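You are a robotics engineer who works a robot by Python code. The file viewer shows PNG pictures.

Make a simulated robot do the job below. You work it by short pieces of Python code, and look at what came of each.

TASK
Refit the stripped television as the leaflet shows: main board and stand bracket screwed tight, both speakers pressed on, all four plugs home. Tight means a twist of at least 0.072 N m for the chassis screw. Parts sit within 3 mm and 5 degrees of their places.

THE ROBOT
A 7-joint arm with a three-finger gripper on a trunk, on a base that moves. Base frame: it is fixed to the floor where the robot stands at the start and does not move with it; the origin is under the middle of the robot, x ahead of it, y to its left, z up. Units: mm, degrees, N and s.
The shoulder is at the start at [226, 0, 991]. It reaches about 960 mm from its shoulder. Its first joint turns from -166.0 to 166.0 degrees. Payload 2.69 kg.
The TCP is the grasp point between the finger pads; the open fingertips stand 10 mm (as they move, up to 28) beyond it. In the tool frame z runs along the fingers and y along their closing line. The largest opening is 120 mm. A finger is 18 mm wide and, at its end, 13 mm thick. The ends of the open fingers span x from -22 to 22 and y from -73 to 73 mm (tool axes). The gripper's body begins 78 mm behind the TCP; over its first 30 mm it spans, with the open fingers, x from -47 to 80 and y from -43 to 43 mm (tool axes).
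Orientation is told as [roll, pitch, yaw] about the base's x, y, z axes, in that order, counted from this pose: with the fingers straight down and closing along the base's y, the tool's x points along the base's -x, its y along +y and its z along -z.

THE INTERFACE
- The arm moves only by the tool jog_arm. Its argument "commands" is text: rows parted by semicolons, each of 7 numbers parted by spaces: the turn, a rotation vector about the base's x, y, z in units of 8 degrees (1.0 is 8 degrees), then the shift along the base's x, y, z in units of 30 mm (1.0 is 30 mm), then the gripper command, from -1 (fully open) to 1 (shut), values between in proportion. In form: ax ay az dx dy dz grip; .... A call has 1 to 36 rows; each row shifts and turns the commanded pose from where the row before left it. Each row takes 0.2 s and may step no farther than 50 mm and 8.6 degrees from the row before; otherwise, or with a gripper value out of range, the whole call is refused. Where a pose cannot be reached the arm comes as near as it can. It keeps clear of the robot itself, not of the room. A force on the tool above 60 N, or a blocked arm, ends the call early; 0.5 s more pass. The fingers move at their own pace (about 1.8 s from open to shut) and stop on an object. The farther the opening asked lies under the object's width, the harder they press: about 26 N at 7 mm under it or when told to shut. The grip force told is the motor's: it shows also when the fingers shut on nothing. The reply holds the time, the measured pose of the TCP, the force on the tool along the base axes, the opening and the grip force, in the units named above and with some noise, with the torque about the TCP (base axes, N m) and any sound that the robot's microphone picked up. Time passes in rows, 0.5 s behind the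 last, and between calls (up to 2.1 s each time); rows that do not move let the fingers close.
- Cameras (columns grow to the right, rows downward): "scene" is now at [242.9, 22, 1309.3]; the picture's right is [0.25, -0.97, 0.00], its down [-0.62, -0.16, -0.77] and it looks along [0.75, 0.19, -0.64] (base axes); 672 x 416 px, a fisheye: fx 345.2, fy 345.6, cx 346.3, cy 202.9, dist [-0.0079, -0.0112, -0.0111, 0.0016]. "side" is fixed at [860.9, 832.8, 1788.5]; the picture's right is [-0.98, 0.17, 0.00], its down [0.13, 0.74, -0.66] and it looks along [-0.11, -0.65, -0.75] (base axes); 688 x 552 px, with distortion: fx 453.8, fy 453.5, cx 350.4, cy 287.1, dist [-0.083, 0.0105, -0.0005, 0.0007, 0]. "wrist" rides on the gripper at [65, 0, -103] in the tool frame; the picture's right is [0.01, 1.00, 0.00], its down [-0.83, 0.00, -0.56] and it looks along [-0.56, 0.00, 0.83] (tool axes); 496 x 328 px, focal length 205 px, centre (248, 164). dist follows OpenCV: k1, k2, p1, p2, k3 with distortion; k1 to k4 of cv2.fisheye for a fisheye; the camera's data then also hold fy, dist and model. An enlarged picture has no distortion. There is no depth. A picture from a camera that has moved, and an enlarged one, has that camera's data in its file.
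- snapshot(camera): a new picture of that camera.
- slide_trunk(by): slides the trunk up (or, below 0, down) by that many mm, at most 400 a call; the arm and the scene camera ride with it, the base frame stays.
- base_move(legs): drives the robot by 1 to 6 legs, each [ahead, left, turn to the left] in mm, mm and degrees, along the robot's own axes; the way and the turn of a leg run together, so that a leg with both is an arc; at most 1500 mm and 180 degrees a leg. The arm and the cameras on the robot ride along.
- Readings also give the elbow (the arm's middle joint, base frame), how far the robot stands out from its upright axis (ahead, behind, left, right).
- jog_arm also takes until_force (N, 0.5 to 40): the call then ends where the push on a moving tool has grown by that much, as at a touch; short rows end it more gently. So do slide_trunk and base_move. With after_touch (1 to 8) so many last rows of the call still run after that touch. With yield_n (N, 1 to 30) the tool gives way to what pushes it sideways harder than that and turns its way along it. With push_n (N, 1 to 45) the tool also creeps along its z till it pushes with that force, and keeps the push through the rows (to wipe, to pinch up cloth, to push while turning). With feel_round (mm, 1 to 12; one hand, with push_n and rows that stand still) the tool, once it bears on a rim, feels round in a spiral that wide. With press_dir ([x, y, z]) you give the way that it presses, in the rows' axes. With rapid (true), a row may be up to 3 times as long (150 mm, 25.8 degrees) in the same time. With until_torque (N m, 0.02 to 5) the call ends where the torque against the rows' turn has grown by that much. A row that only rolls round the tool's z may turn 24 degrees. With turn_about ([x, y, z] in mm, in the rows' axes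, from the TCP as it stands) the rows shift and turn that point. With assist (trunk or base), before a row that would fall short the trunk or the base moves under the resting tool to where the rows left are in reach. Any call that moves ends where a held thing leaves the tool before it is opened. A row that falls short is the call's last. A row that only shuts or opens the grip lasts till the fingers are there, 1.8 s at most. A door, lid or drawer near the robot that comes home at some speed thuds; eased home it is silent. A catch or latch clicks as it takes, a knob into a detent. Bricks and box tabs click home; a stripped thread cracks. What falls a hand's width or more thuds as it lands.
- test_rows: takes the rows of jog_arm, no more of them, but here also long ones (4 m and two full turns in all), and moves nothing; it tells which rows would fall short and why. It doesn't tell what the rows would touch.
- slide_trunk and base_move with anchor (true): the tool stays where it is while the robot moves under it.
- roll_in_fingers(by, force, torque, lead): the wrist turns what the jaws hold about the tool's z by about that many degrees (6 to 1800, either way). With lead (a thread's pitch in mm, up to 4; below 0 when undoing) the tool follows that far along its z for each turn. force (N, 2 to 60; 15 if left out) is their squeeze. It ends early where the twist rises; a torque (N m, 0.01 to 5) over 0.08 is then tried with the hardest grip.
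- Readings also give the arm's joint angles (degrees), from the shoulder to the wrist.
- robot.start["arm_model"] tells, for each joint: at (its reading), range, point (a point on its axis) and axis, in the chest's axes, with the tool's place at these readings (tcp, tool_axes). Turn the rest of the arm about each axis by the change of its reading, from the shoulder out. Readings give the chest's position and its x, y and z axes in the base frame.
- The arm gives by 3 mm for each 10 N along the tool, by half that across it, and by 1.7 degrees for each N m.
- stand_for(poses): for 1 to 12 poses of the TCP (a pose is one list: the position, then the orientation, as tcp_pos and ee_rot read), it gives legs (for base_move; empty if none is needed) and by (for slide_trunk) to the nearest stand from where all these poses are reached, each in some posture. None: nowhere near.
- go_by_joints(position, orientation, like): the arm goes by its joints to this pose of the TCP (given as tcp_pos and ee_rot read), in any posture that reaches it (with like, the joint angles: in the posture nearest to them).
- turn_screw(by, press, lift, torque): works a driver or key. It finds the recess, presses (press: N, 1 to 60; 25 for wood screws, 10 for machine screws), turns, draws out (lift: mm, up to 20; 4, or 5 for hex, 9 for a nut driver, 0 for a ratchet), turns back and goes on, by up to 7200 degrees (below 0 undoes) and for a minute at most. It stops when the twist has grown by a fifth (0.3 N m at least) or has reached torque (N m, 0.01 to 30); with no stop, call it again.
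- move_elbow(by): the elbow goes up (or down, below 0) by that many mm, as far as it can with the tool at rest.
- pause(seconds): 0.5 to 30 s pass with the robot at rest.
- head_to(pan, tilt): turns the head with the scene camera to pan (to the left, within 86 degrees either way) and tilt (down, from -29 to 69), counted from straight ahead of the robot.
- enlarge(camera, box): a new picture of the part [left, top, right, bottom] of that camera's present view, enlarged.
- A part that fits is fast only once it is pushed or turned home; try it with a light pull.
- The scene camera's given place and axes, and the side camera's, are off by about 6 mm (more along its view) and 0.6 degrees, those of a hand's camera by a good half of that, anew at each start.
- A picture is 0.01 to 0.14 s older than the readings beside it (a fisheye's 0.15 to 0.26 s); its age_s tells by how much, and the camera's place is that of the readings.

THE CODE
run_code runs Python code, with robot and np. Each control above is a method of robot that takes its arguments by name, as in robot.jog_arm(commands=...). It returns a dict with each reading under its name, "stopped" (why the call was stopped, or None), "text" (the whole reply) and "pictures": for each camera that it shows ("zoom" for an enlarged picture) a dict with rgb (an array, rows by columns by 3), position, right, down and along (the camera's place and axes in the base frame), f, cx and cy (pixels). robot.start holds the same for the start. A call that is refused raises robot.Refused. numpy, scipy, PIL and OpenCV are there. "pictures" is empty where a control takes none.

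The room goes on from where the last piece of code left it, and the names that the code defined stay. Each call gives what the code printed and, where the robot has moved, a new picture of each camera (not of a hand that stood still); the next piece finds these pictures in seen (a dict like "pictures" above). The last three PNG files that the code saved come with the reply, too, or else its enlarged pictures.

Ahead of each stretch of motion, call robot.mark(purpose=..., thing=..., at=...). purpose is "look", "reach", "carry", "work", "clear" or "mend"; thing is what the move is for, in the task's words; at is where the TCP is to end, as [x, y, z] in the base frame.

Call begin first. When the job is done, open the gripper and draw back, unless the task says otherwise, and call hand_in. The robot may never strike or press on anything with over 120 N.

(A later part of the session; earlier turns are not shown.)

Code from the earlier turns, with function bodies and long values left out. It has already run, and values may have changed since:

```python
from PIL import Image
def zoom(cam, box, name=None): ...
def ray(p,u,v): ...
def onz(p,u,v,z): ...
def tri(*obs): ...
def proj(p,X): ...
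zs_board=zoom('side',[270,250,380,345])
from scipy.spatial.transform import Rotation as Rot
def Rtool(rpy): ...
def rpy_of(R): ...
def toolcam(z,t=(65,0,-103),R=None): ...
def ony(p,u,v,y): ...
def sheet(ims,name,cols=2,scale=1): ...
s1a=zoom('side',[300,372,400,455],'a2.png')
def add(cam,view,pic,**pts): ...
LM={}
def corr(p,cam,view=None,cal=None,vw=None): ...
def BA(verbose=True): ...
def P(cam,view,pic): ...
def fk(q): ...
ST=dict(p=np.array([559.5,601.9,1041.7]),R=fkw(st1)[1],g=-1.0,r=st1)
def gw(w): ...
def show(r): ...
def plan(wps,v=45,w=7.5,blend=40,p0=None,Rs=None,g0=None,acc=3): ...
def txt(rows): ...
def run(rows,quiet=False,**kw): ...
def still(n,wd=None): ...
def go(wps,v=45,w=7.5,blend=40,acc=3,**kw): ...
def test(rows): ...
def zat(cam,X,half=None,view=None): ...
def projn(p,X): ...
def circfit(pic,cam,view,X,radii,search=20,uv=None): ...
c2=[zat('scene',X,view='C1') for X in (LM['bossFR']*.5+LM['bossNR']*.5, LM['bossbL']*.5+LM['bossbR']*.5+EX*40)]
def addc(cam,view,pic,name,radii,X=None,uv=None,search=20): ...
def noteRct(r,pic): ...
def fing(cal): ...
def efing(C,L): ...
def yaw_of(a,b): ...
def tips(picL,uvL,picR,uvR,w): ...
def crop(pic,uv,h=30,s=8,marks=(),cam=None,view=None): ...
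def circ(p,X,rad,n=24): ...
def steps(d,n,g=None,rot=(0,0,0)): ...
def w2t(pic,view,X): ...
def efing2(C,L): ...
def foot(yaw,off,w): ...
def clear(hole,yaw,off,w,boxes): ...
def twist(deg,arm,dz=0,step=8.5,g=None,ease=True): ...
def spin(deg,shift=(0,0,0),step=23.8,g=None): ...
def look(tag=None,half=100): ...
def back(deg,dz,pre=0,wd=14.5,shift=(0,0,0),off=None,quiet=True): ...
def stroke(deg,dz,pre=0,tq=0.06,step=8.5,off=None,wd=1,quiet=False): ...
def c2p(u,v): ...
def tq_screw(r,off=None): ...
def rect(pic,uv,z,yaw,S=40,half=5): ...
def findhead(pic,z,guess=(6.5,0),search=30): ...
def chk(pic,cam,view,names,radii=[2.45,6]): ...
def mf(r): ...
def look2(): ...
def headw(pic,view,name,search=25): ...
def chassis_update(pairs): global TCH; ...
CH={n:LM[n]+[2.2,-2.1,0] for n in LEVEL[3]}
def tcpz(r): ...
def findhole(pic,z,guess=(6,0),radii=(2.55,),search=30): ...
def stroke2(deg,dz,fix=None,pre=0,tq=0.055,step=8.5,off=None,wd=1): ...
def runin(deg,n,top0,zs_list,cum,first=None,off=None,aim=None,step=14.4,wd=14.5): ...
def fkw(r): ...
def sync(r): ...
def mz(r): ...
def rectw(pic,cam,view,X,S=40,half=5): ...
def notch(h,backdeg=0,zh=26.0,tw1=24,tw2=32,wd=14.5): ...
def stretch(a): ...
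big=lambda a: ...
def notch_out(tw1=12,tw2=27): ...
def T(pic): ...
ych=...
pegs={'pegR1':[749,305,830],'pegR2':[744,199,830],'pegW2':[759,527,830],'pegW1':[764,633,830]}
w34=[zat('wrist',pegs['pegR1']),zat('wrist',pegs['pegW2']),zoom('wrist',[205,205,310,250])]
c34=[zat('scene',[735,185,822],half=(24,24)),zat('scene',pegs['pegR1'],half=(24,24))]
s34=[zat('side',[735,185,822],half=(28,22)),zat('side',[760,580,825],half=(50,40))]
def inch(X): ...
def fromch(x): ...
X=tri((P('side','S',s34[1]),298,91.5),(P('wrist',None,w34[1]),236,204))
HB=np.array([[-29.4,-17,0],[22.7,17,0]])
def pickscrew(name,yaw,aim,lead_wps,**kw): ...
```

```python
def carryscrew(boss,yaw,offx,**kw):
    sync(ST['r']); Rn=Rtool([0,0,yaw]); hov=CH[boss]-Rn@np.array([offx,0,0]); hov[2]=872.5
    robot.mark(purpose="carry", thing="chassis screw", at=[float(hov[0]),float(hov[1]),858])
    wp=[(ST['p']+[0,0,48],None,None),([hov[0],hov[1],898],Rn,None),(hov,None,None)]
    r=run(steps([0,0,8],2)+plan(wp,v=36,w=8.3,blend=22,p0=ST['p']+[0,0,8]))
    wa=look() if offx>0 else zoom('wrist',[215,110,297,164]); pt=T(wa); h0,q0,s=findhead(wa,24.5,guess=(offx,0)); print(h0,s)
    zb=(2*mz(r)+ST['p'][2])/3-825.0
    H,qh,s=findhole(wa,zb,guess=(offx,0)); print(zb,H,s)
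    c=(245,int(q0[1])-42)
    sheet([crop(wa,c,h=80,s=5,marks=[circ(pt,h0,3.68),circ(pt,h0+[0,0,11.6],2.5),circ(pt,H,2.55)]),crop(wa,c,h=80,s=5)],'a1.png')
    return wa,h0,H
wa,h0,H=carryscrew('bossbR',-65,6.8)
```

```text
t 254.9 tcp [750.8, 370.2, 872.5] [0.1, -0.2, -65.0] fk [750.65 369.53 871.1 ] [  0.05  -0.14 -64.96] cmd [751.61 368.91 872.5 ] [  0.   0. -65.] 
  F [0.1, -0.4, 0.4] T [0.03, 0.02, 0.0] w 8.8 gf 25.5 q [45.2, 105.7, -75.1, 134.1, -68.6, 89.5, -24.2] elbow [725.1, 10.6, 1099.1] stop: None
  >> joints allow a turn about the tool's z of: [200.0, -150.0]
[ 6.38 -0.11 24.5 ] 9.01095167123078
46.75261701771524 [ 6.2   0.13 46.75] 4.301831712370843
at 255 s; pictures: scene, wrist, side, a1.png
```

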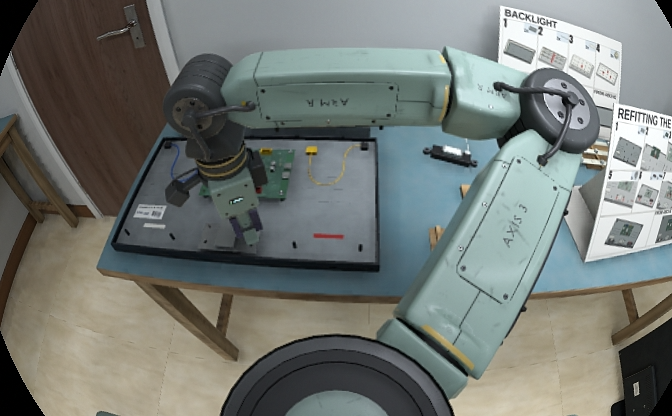

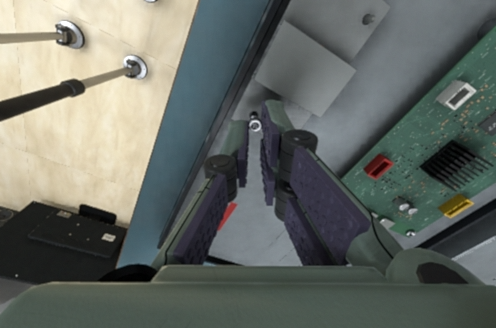

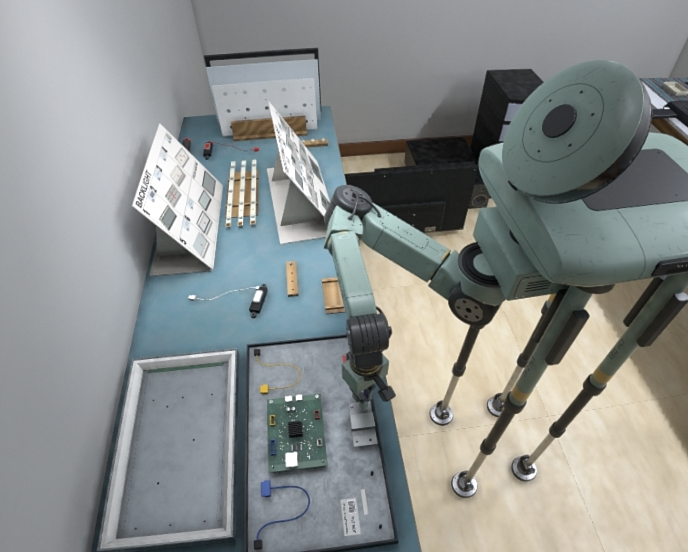

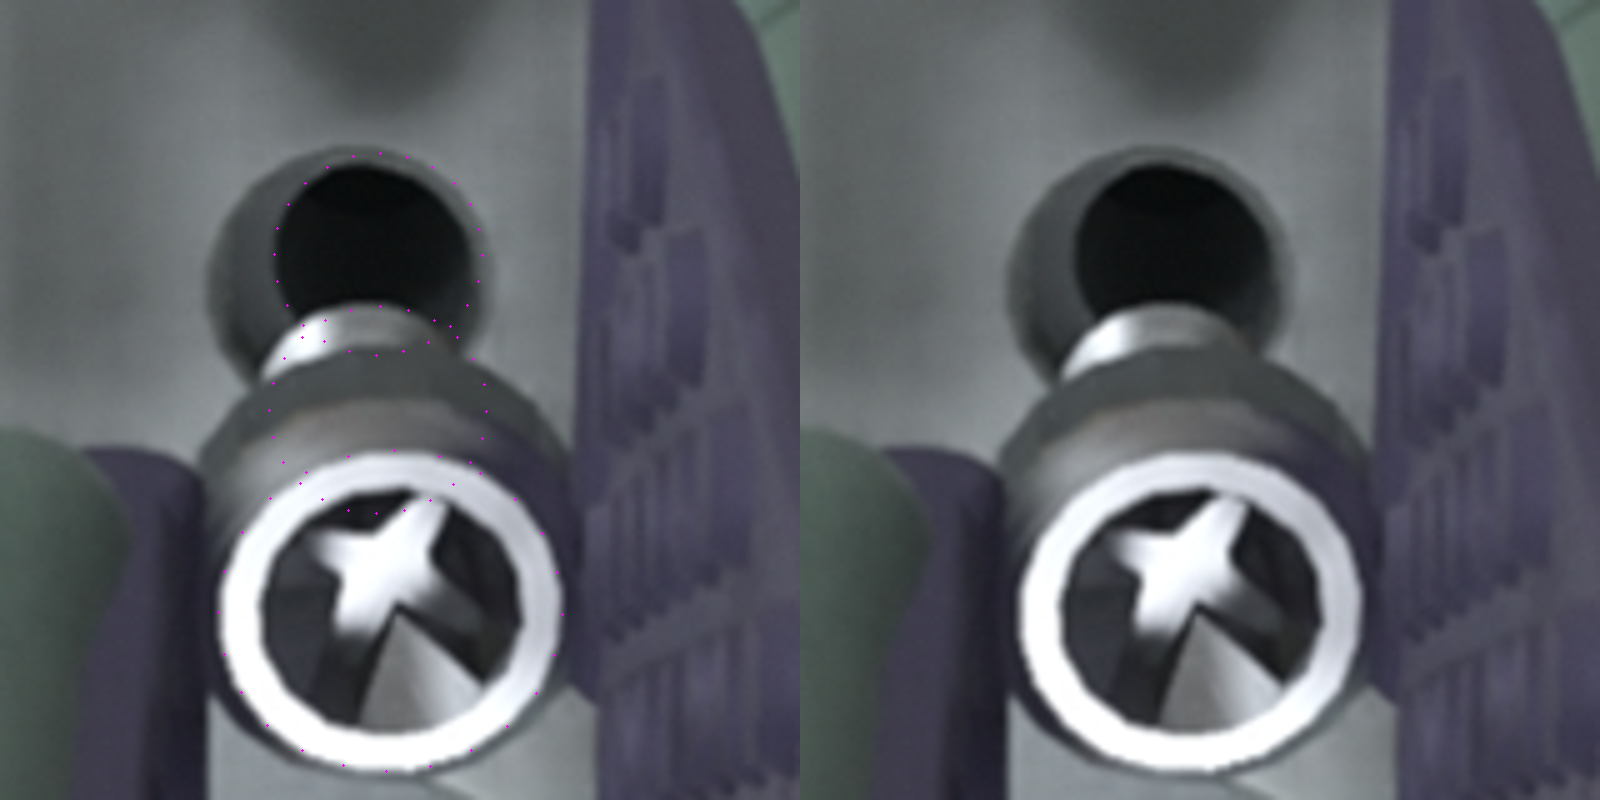

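```python
d=ST['R']@np.array([-0.4,0.35,0])
r=run(steps(d+[0,0,-6],2)+steps([0,0,-9.5],9),until_force=2.5)
wb=look(); h0,q0,s=findhead(wb,24.5); print(h0,s)
pics=[wb]
if mz(r)<859.8:
    OFFT=np.array([h0[0]+0.6,0.1,27.])
    robot.mark(purpose="work", thing="chassis screw", at=[750,370,857])
    r=stroke2(178,0.4,pre=1.0); show(r); pics.append(look())
c=zat('scene',CH['bossbR']+[0,8,8],half=(25,25))
sheet([crop(w,(245,185),h=80,s=3) for w in pics]+[crop(c,(336,336),h=120,s=2)],'a1.png',cols=3)
```

```text
t 257.9 tcp [750.8, 368.4, 858.7] [0.1, -0.2, -65.0] fk [751.37 368.67 856.99] [  0.11  -0.18 -64.92] cmd [752.09 368.69 857.  ] [  0.   0. -65.] 
  F [0.1, -0.9, 0.2] T [-0.01, -0.01, 0.02] w 8.8 gf 26.0 q [45.2, 104.9, -77.2, 134.9, -70.7, 88.4, -24.0] elbow [721.5, 7.5, 1092.5] stop: stopped in row 11: the force on the tool changed by as much as was asked; the commanded pose now lies on the row's line, as far along as the tool got
  >> joints allow a turn about the tool's z of: [200.0, -150.0]
  >> stopped in row 11: the force on the tool changed by as much as was asked; the commanded pose now lies on the row's line, as far along as the tool got
[ 6.41 -0.12 24.5 ] 9.398665487190122
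t 262.5 tcp [745.4, 380.3, 857.7] [-0.3, 0.0, 116.7] fk [745.86 381.08 856.84] [ -0.22  -0.01 116.76] cmd [745.42 381.18 856.02] [  0.11  -0.19 117.04] 
  F [0.2, -2.3, 0.2] T [-0.13, 0.01, -0.01] w 8.8 gf 26.0 q [44.1, 110.1, -79.1, 134.9, -68.4, 83.2, 154.7] elbow [721.3, 20.7, 1122.6] stop: None
  >> joints allow a turn about the tool's z of: [20.0, -330.0]
at 262 s; pictures: scene, wrist, side, a1.png
```

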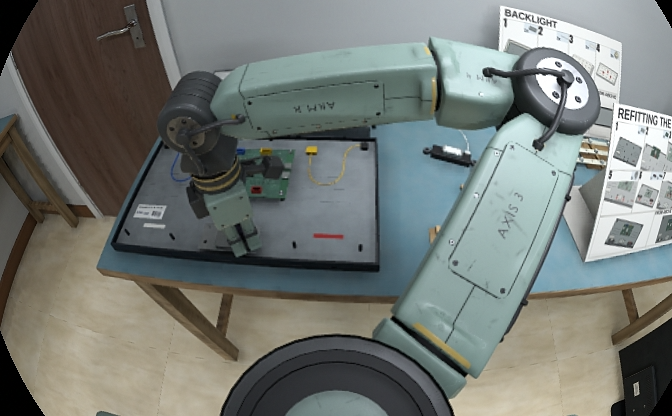

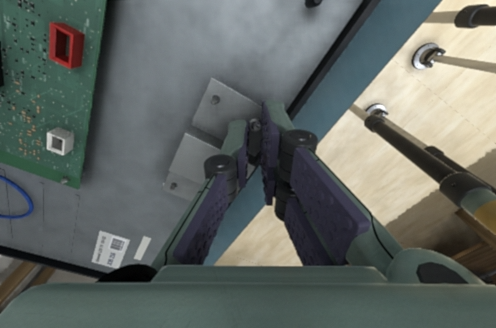

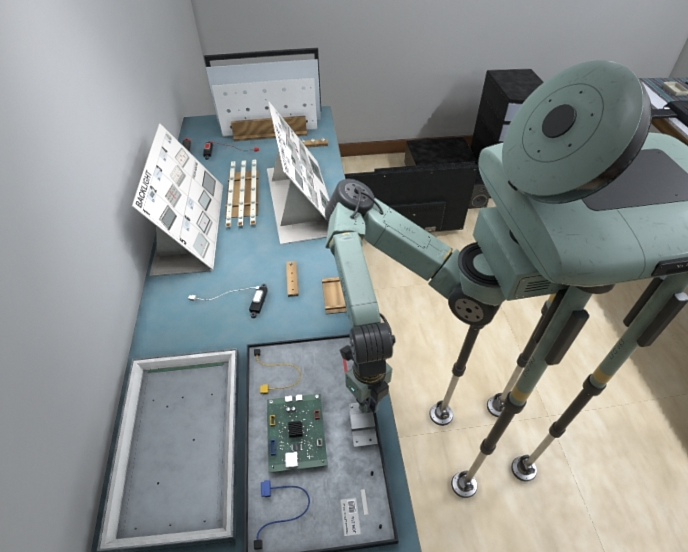

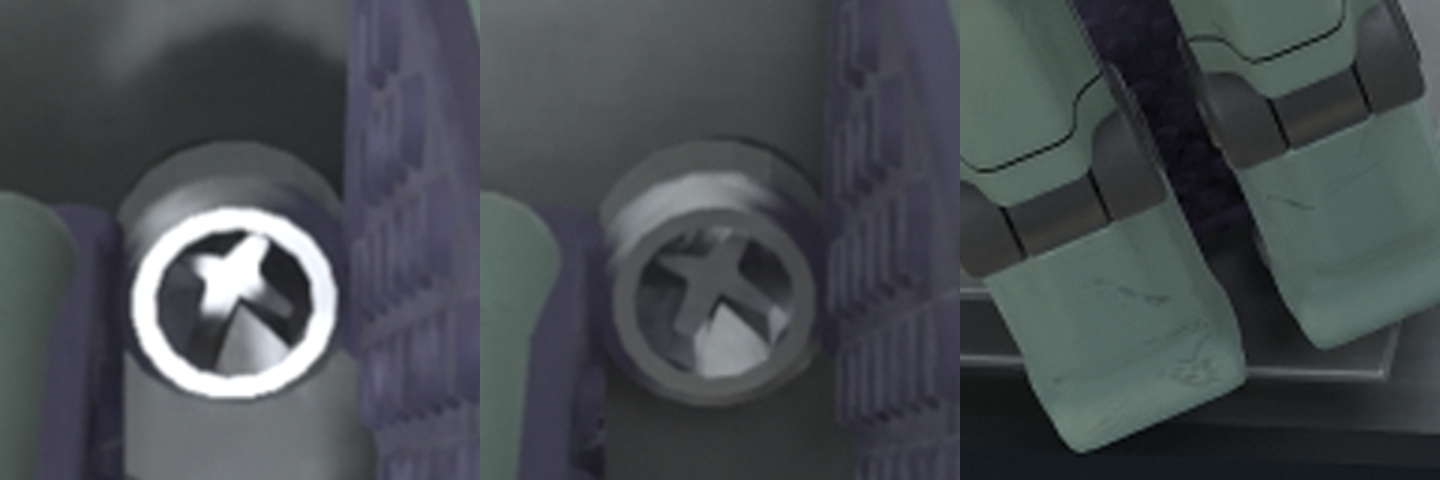

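```python
def back2(deg,offx,dip,wd=13.8,dz=0):
    """return stroke round the screw; dip(yaw) gives how much the offset is lessened to keep the thumb off the hump"""
    n=int(np.ceil(deg/22.5)); off=np.array([offx,0.1,27.]); c=ST['p']+ST['R']@off; pp=ST['p'].copy(); rows=still(1,wd); y0=rpy_of(ST['R'])[2]
    for k in range(1,n+1):
        R=Rot.from_euler('z',deg*k/n,degrees=True).as_matrix()@ST['R']; o=off.copy(); o[0]-=np.sign(offx)*dip(deg*k/n)
        p=c-R@o; p[2]=ST['p'][2]+dz*k/n
        rows.append(np.r_[0,0,deg/n/8,(p-pp)/30,gw(wd)]); pp=p
    return run(rows,rapid=True,quiet=True)
def runin2(deg,n,cum,aim,dip,touch=True,slow_from=1200,lookf=None):
    lookf=lookf or look; off=np.array([aim+0.6,0.1,27.]); pics=[]
    for i in range(n):
        r=back2(deg,off[0],dip,dz=(-0.5 if touch and i==0 else 0)); up=0
        if touch and i==0:
            r=run(steps([0,0,-4],8),until_force=1.5,quiet=True); print('touch',mz(r),r['stopped']); up=0.25
            if not r['stopped']: break
        wa=lookf(); h,q,s=findhead(wa,23.2+0.8*cum/360,guess=(aim,0),search=22); e=np.array([h[0]-aim,h[1],0]); zf=mz(r); Fz=r['wrist_force']
        if np.linalg.norm(e)>2.4: print('off',h,zf); pics+=[(wa,q)]; break
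        fix=ST['R']@(e*0.7) if (abs(e[0])>0.7 or abs(e[1])>0.7) else None
        if up: fix=(np.zeros(3) if fix is None else fix)+[0,0,up]
        y0=r['ee_rot'][2]; r=stroke2(deg,0,fix=fix,step=(14.9 if cum<slow_from else 8.5),off=off); wb=lookf(); pics+=[(wa,q),(wb,q)]
        cum+=(y0-r['ee_rot'][2])%360
        print(i,'head',h,'zfree',round(zf,1),Fz,'z',round(mz(r),1),'yaw',r['ee_rot'][2],'F',r['wrist_force'],'T',r['ft_torque'],'w',r['gripper_width'],r['grasp_force'],'cum',round(cum),r['stopped'],[l for l in r['text'].split('\n') if 'sound' in l or 'heard' in l])
        if r['stopped'] or r['gripper_width']<8 or np.linalg.norm(r['wrist_force'])>7: break
    sheet([crop(w,(245,int(q[1])-15),h=75,s=2) for w,q in pics],'a1.png',cols=6)
    return cum
dipR=lambda a:np.interp(a,[0,20,45,70],[0,3,2,0])
cum=runin2(178,3,178,6.3,dipR)
```

```text
touch 853.8096337973873 stopped in row 6: the force on the tool changed by as much as was asked; the commanded pose now lies on the row's line, as far along as the tool got
0 head [ 5.12 -0.39 23.6 ] zfree 853.8 [-0.6, 0.4, 0.7] z 853.3 yaw 116.7 F [2.3, -0.2, 0.6] T [0.04, 0.02, 0.0] w 9.3 25.9 cum 356 None []
1 head [ 6.41  0.01 23.99] zfree 853.7 [-0.5, 0.3, -0.3] z 854.0 yaw 117.2 F [-1.4, 0.1, -0.5] T [0.04, -0.02, 0.0] w 9.2 25.9 cum 535 None []
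2 head [ 6.49 -0.3  24.39] zfree 854.7 [-0.7, 0.0, -0.1] z 853.4 yaw 117.3 F [-1.5, 1.0, -0.1] T [0.02, 0.04, -0.01] w 8.8 25.8 cum 712 None []
at 282 s; pictures: scene, wrist, side, a1.png
```

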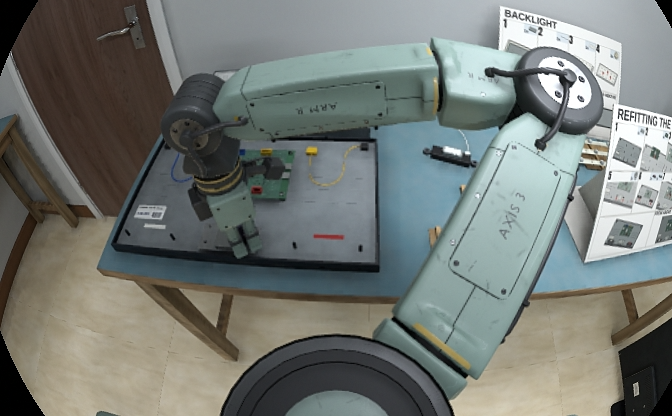

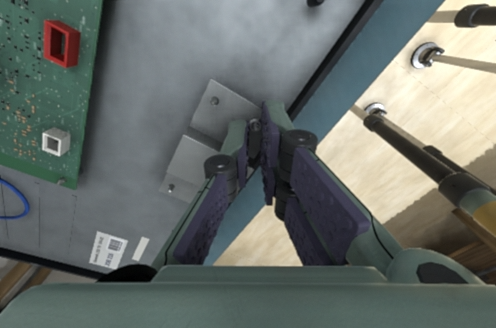

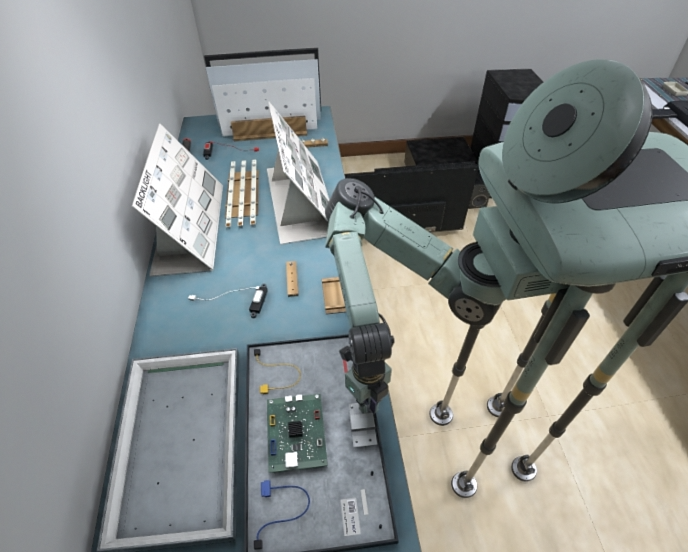

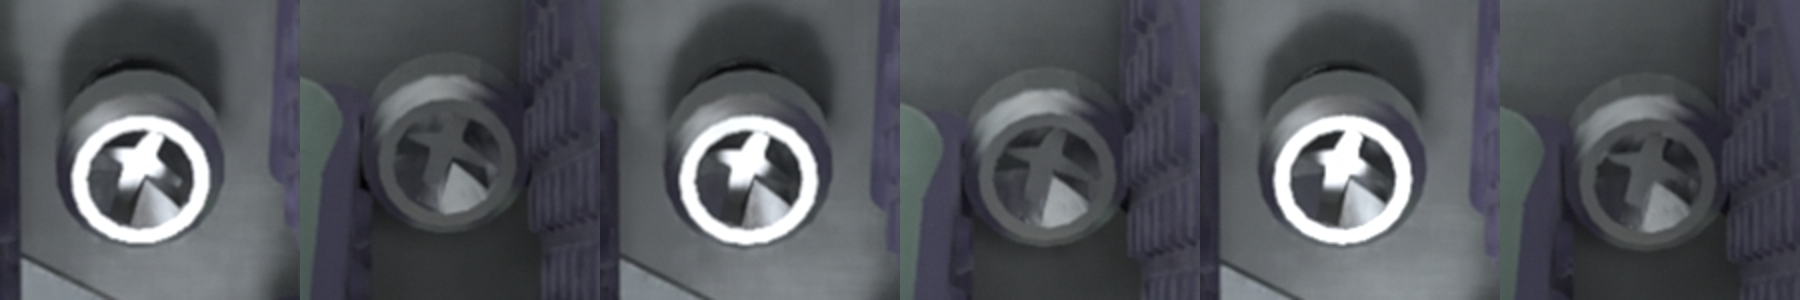

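```python
cum=runin2(178,6,cum,6.3,dipR,touch=False,slow_from=1300)
```

```text
0 head [ 6.16 -0.17 24.78] zfree 854.5 [-0.4, -0.1, -0.3] z 853.5 yaw 117.1 F [-1.8, -1.0, 0.2] T [0.03, 0.06, -0.02] w 9.0 25.9 cum 891 None []
1 head [ 6.72 -0.24 25.18] zfree 853.7 [-0.1, -0.5, -1.2] z 853.8 yaw 116.8 F [-0.5, -2.1, -0.2] T [-0.03, -0.04, -0.01] w 8.9 25.8 cum 1069 None []
2 head [ 7.13 -0.54 25.58] zfree 854.1 [0.5, -0.5, -0.6] z 854.3 yaw 116.9 F [0.5, -4.0, -0.2] T [-0.12, -0.04, 0.01] w 8.9 26.0 cum 1248 None []
3 head [ 6.3   0.19 25.97] zfree 855.1 [-0.7, 0.0, 0.0] z 853.3 yaw 117.2 F [-1.5, -1.4, -0.7] T [-0.09, 0.0, -0.02] w 9.0 26.1 cum 1426 None []
4 head [ 5.4  -0.47 26.37] zfree 854.3 [0.6, 0.2, -0.5] z 854.7 yaw -88.1 F [0.2, -0.3, -0.6] T [0.01, 0.07, -0.01] w 8.5 25.9 cum 1449 stopped in row 6: the torque grew by the amount asked; the commanded pose is now the measured one []
at 311 s; pictures: scene, wrist, side, a1.png
```

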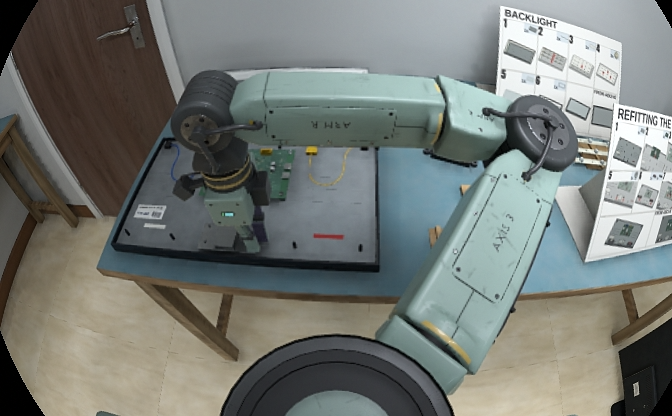

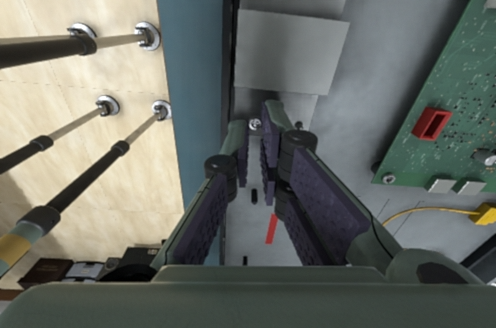

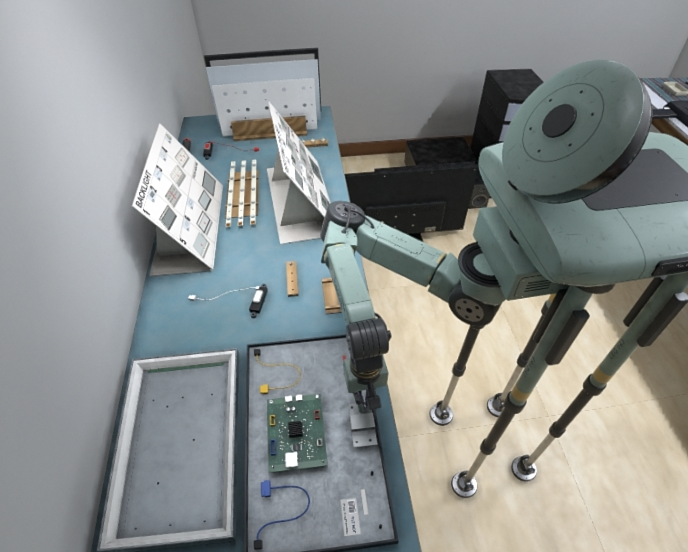

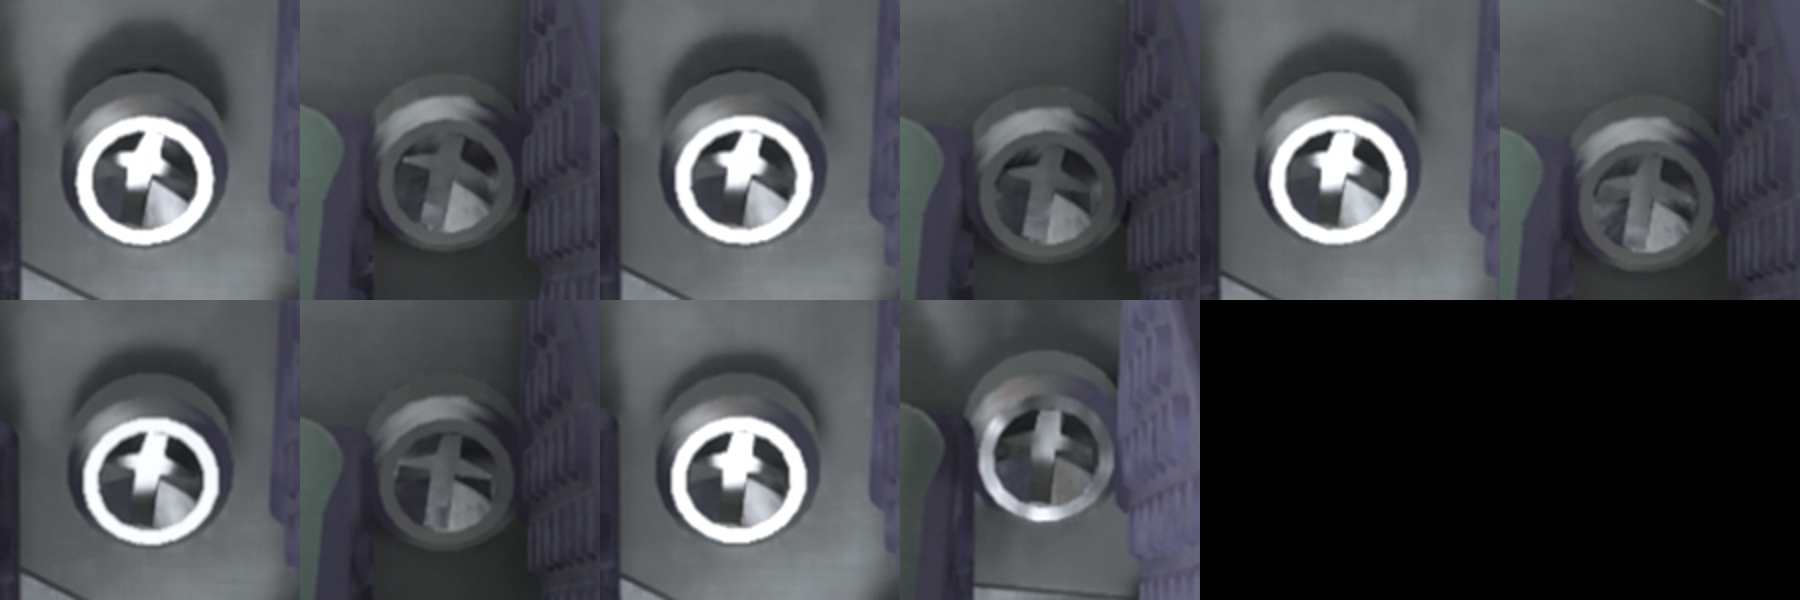

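```python
def finish(aim,snug,free,lookf=look):
    """snug with the flat pinch, move on (free degrees, below 0 clockwise) to the notch, tighten to 0.10 N m"""
    off=np.array([aim+0.6,0.1,27.]); ims=[]
    w=lookf(); h,q,s=findhead(w,26.4,guess=(aim,0),search=20); ims.append(rect(w,q,26.4,ST['r']['ee_rot'][2])); off[0]=h[0]+0.6
    a,arm=twist(-snug,ST['R']@off,step=7.5)
    b,arm=twist(free,arm,step=20,g=13.8,dz=0.5)
    Re=Rot.from_euler('z',free-snug,degrees=True).as_matrix()@ST['R']
    c=steps(Re@np.array([off[0]-0.4,-1.2,0]),2,g=13.8)
    r=run(a+still(1)+still(1,13.8)+b+c,rapid=True,quiet=True)
    r=run(steps([0,0,-3],6),until_force=1.5,quiet=True); print('touch',mz(r),r['stopped'])
    wa=look2(); h0,q0,s=findhead(wa,26.2,guess=(0,1.2),search=22); ims.append(rect(wa,q0,26.2,r['ee_rot'][2])); print('head',h0,s,r['ee_rot'])
    sheet(ims,'a1.png',cols=2)
    e=np.array([h0[0],h0[1]-1.4,0]); assert np.linalg.norm(e)<2.8 and r['stopped']
    rows=steps(ST['R']@e,1) if np.linalg.norm(e)>0.7 else []
    a,arm=twist(-40,ST['R']@np.array([0.2,2.2,27]),step=8,g=0)
    r=run(rows+still(1,0)+a,until_torque=0.10); print('rows before the turn',len(rows)+1)
    return r,ims
wf=zat('wrist',CH['bossNR']+[0,0,5]); Image.fromarray(rectw(wf,'wrist',None,CH['bossNR']+[0,0,5.2])).save('a2.png')
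r,ims=finish(6.3,30,-42)
```

```text
touch 853.6178324816333 stopped in row 4: the force on the tool changed by as much as was asked; the commanded pose now lies on the row's line, as far along as the tool got
head [-0.96  0.93 26.2 ] 5.3703602649895785 [0.0, -0.1, -159.8]
t 317.4 tcp [750.1, 377.1, 855.3] [-0.7, 0.0, 159.8] fk [749.38 377.38 852.  ] [ -0.73  -0.04 159.83] cmd [749.15 376.67 853.71] [  0.01  -0.12 160.17] 
  F [2.9, 4.3, -0.2] T [0.06, -0.09, 0.04] w 2.9 gf 23.1 q [44.6, 106.9, -78.8, 135.1, -70.5, 85.0, 111.6] elbow [721.5, 13.2, 1109.0] stop: None
  >> joints allow a turn about the tool's z of: [60.0, -290.0]
rows before the turn 2
at 317 s; pictures: scene, wrist, side, a2.png, a1.png
```

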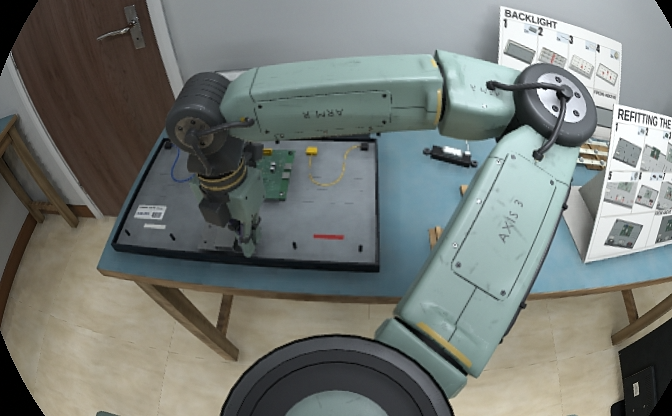

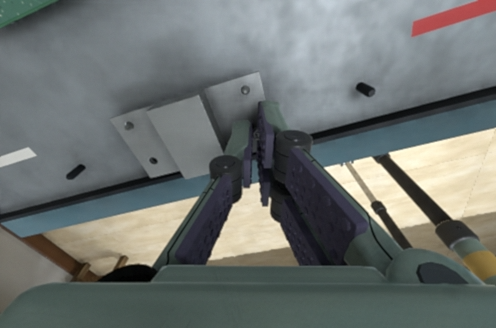

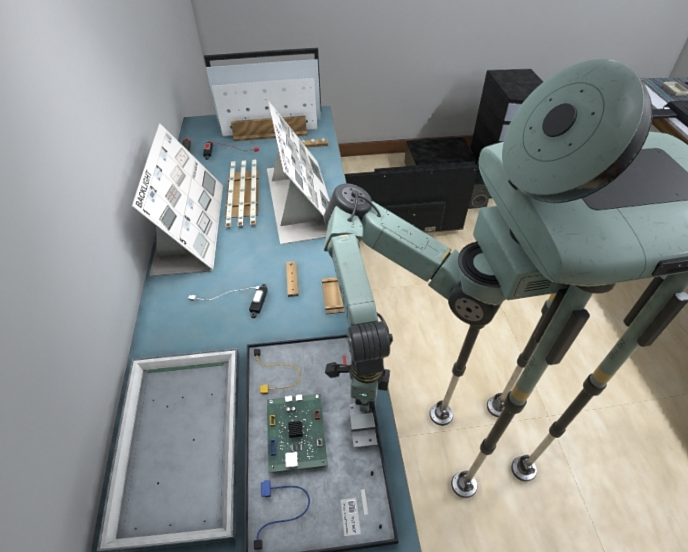

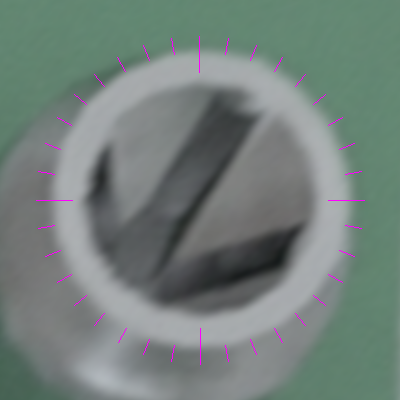

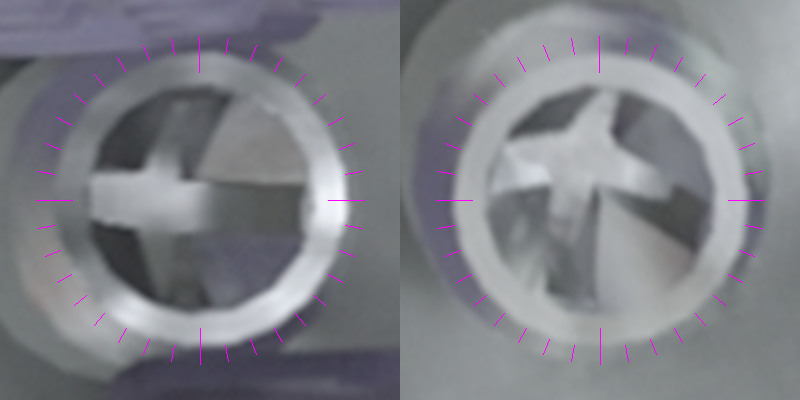

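```python
r=notch_out(tw1=16,tw2=24)
wb=look2(); h1,q1,s=findhead(wb,26.4+mz(r)-853.6,guess=(0,2),search=22); print(h1,s)
sheet(ims+[rect(wb,q1,h1[2],r['ee_rot'][2]),wb],'a1.png',cols=4)
```

```text
t 319.8 tcp [750.2, 374.3, 862.2] [-0.2, -0.1, 120.1] fk [751.26 374.71 859.21] [ -0.31  -0.04 119.96] cmd [750.82 375.4  860.71] [  0.01  -0.12 120.17] 
  F [-0.1, -0.1, 0.3] T [0.01, 0.01, -0.01] w 6.9 gf 0.1 q [45.3, 109.5, -78.6, 134.5, -68.5, 84.0, 150.1] elbow [717.3, 14.2, 1119.1] stop: None
  >> joints allow a turn about the tool's z of: [20.0, -330.0]
[-1.33  2.39 32.61] 2.8390684010784675
at 320 s; pictures: scene, wrist, side, a1.png
```

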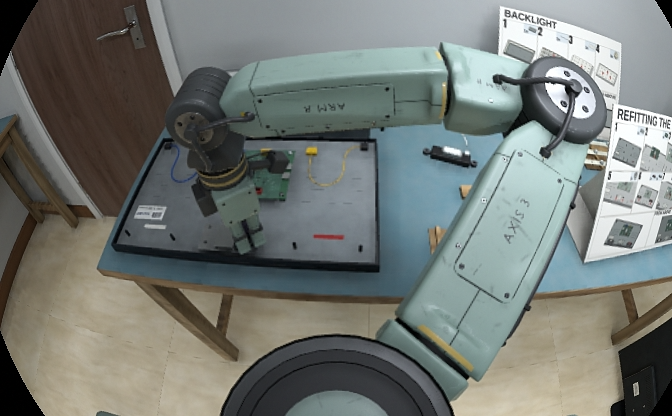

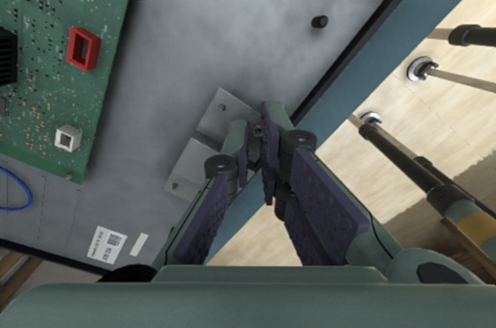

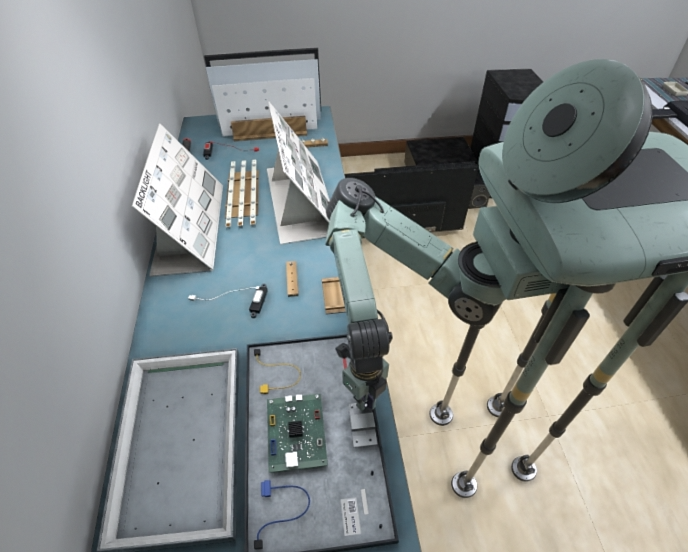

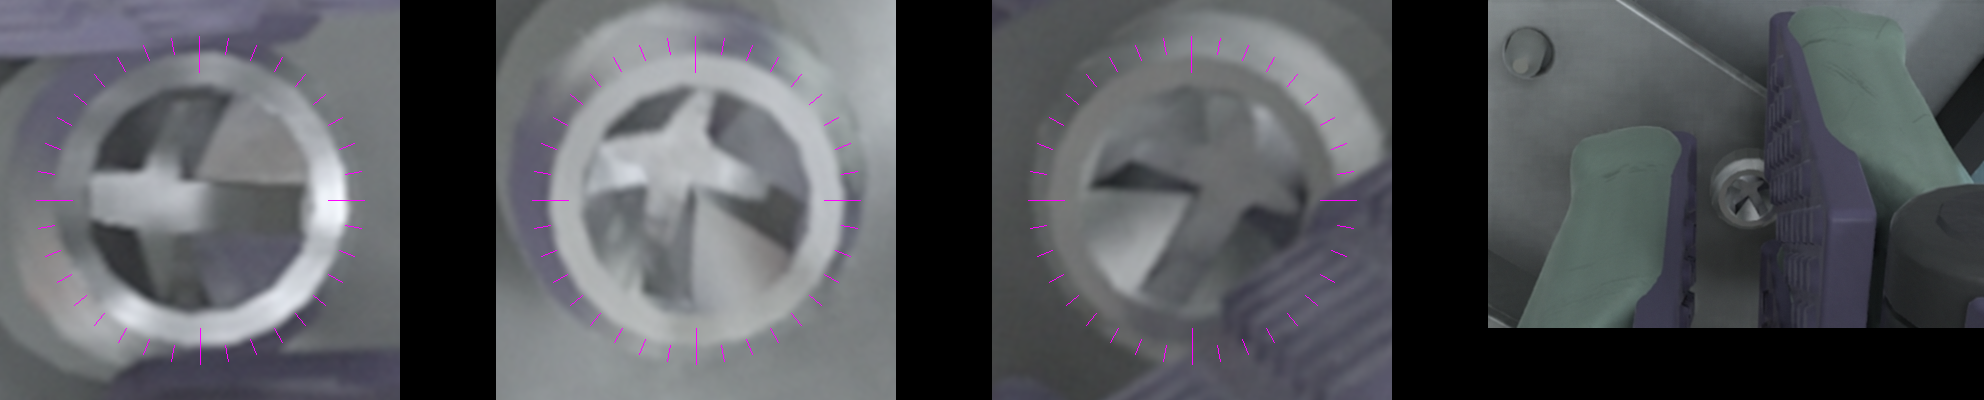

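```python
sync(ST['r']); p=ST['p'].copy()
h1=pickscrew('s4',-75,-7.2,[(p+[0,0,36],[0,0,122],None),([810,150,900],[0,0,-160],17)],v=40,w=14,blend=20,rapid=True)
```

```text
t 323.5 tcp [870.0, -109.9, 853.7] [0.1, -0.1, -74.9] fk [ 869.87 -110.47  852.21] [  0.01  -0.07 -74.92] cmd [ 871.49 -110.46  852.58] [  0.   0. -75.] 
  F [0.2, -0.5, 0.1] T [0.02, 0.04, 0.01] w 16.9 gf 0.0 q [86.8, 97.8, -83.3, 93.7, -81.8, 96.1, -97.3] elbow [510.7, -124.8, 1044.8] stop: None
  >> joints allow a turn about the tool's z of: [240.0, -70.0]
[-6.66  0.92 35.65] 5.965526814652663
[-6.9  -0.62 24.7 ] 6.366798542893176 842.0972096630512
t 325.5 tcp [870.0, -108.2, 845.0] [0.2, -0.4, -74.9] fk [ 870.66 -109.71  843.3 ] [  0.17  -0.29 -74.9 ] cmd [ 871.57 -109.57  841.63] [  0.   0. -75.] 
  F [0.6, 0.4, 4.1] T [0.01, -0.04, 0.04] w 0.0 gf 18.9 q [86.9, 97.2, -84.0, 94.3, -82.6, 95.2, -97.0] elbow [513.4, -125.3, 1042.3] stop: None
  >> joints allow a turn about the tool's z of: [270.0, -70.0]
[-7.45  1.   24.7 ] 1.6195853805574667
at 326 s; pictures: scene, wrist, side, a1.png
```

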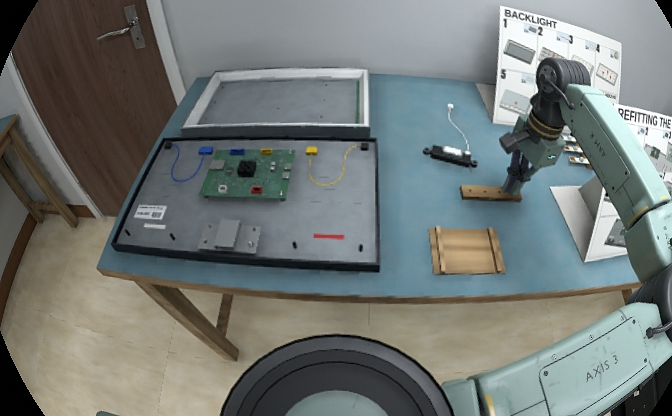

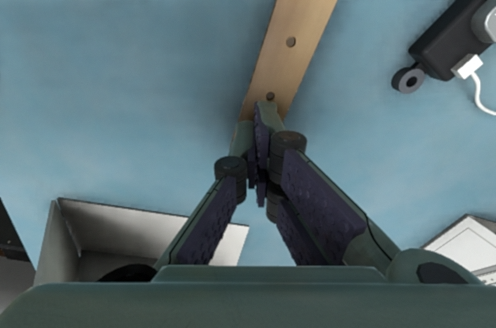

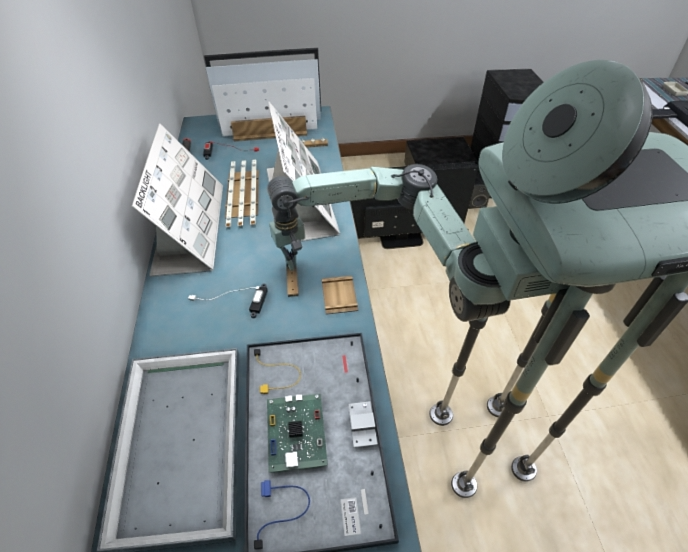

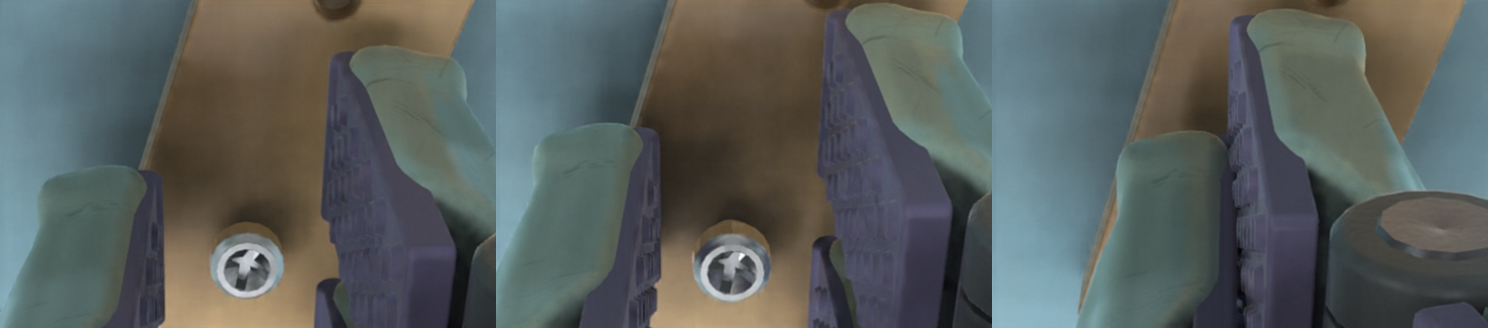

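```python
c0=zat('scene',LM['s4'],half=(25,25)); s0=zat('side',LM['s4'],half=(25,20))
robot.mark(purpose="mend", thing="chassis screw", at=[871,-110,840])
r=run(steps([0,0,3],1)+still(1,17))
wa=zoom('wrist',[215,108,297,162]); h0,q0,s=findhead(wa,mz(r)-816.9,guess=(-7,0)); print(h0,s)
c1=zat('scene',LM['s4'],half=(25,25))
sheet([crop(c0,(336,336),h=120,s=2),crop(s0,(344,274),h=120,s=2),wa,crop(c1,(336,336),h=120,s=2)],'a1.png',cols=4)
```

```text
t 326.4 tcp [870.5, -107.9, 845.8] [0.2, -0.4, -74.9] fk [ 870.51 -109.5   844.48] [  0.15  -0.29 -74.97] cmd [ 871.57 -109.57  844.63] [  0.   0. -75.] 
  F [-0.4, -0.3, -0.6] T [0.01, 0.0, 0.03] w 16.7 gf 0.0 q [86.9, 97.3, -83.9, 94.3, -82.5, 95.3, -96.9] elbow [507.2, -125.2, 1042.1] stop: None
  >> joints allow a turn about the tool's z of: [260.0, -70.0]
[-7.91 -3.   27.84] 6.038532401317939
at 326 s; pictures: scene, wrist, side, a1.png
```

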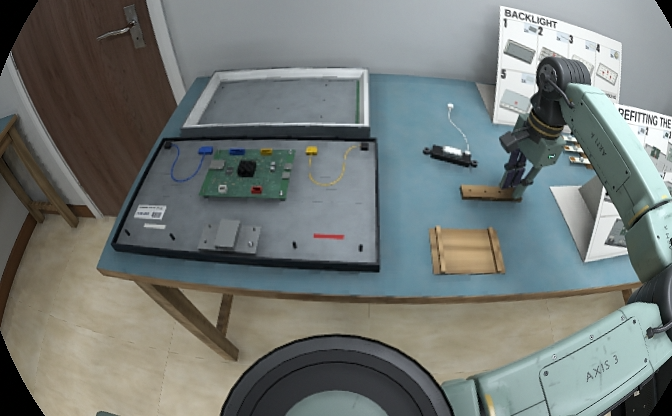

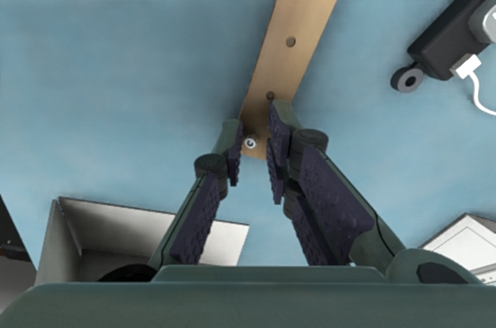

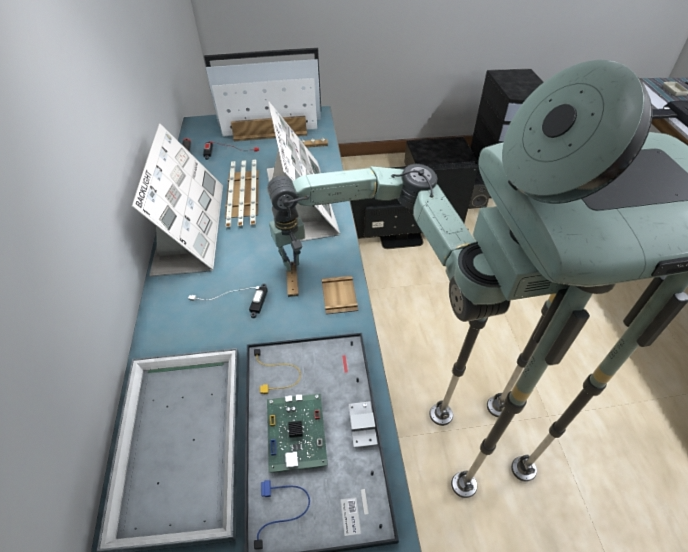

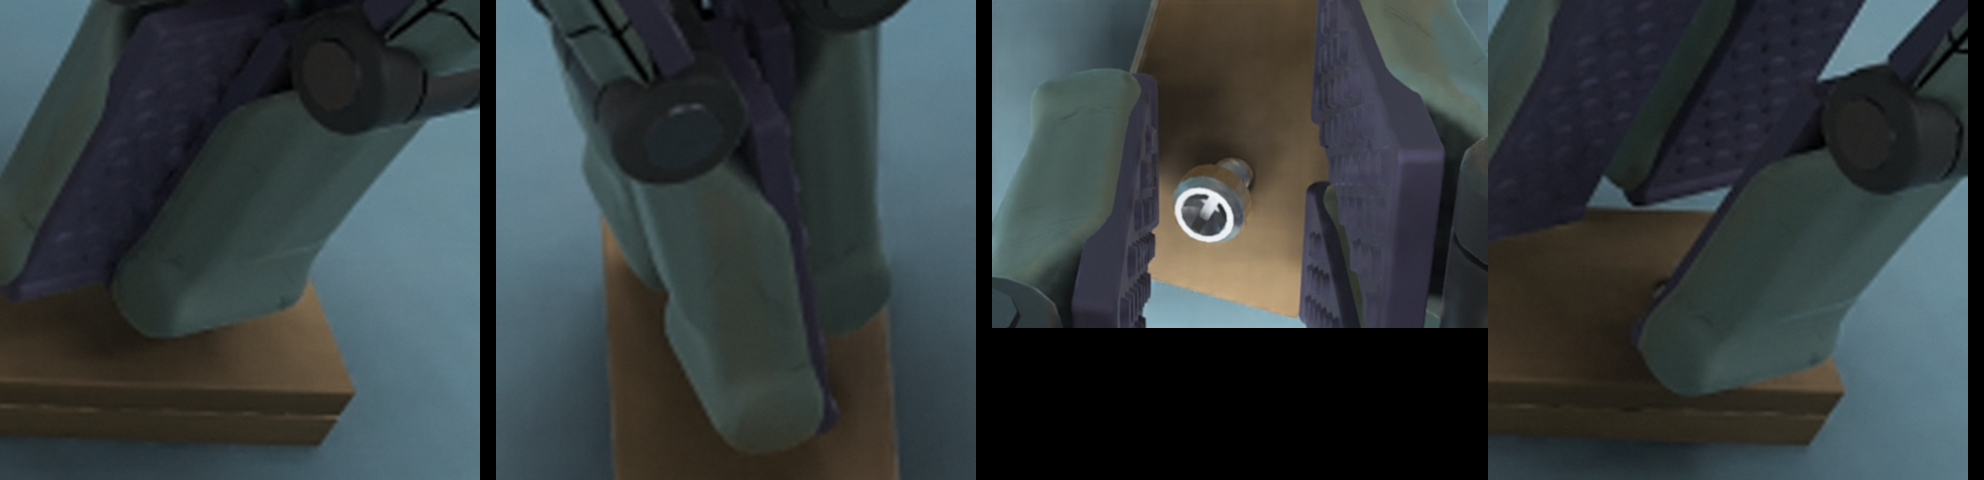

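```python
B=onz(T(wa),242,181,mz(r)-808.5); print('base',B)
r=run(steps(ST['R']@np.array([B[0]+7.0,0,0])+[0,0,-1.5],1,g=20)+steps([0,0,-3],2,g=20),until_force=3)
wa=zoom('wrist',[215,112,297,166]); h0,q0,s=findhead(wa,mz(r)-816.6,guess=(-7,-1.5)); print(h0,s)
sheet([crop(wa,(240,200),h=100,s=4)],'a1.png',cols=1)
```

```text
base [-7.91  0.34 36.24]
t 327.4 tcp [871.2, -109.4, 843.0] [0.2, -0.4, -74.9] fk [ 872.25 -109.85  840.01] [  0.21  -0.25 -74.85] cmd [ 871.81 -110.45  840.13] [  0.   0. -75.] 
  F [0.0, -0.1, -0.7] T [0.01, 0.01, -0.03] w 20.0 gf 0.0 q [86.7, 97.0, -84.3, 94.1, -82.8, 94.9, -97.1] elbow [512.5, -125.9, 1039.1] stop: None
  >> joints allow a turn about the tool's z of: [270.0, -70.0]
[-6.98 -3.77 24.01] 6.12663260729757
at 327 s; pictures: scene, wrist, side, a1.png
```

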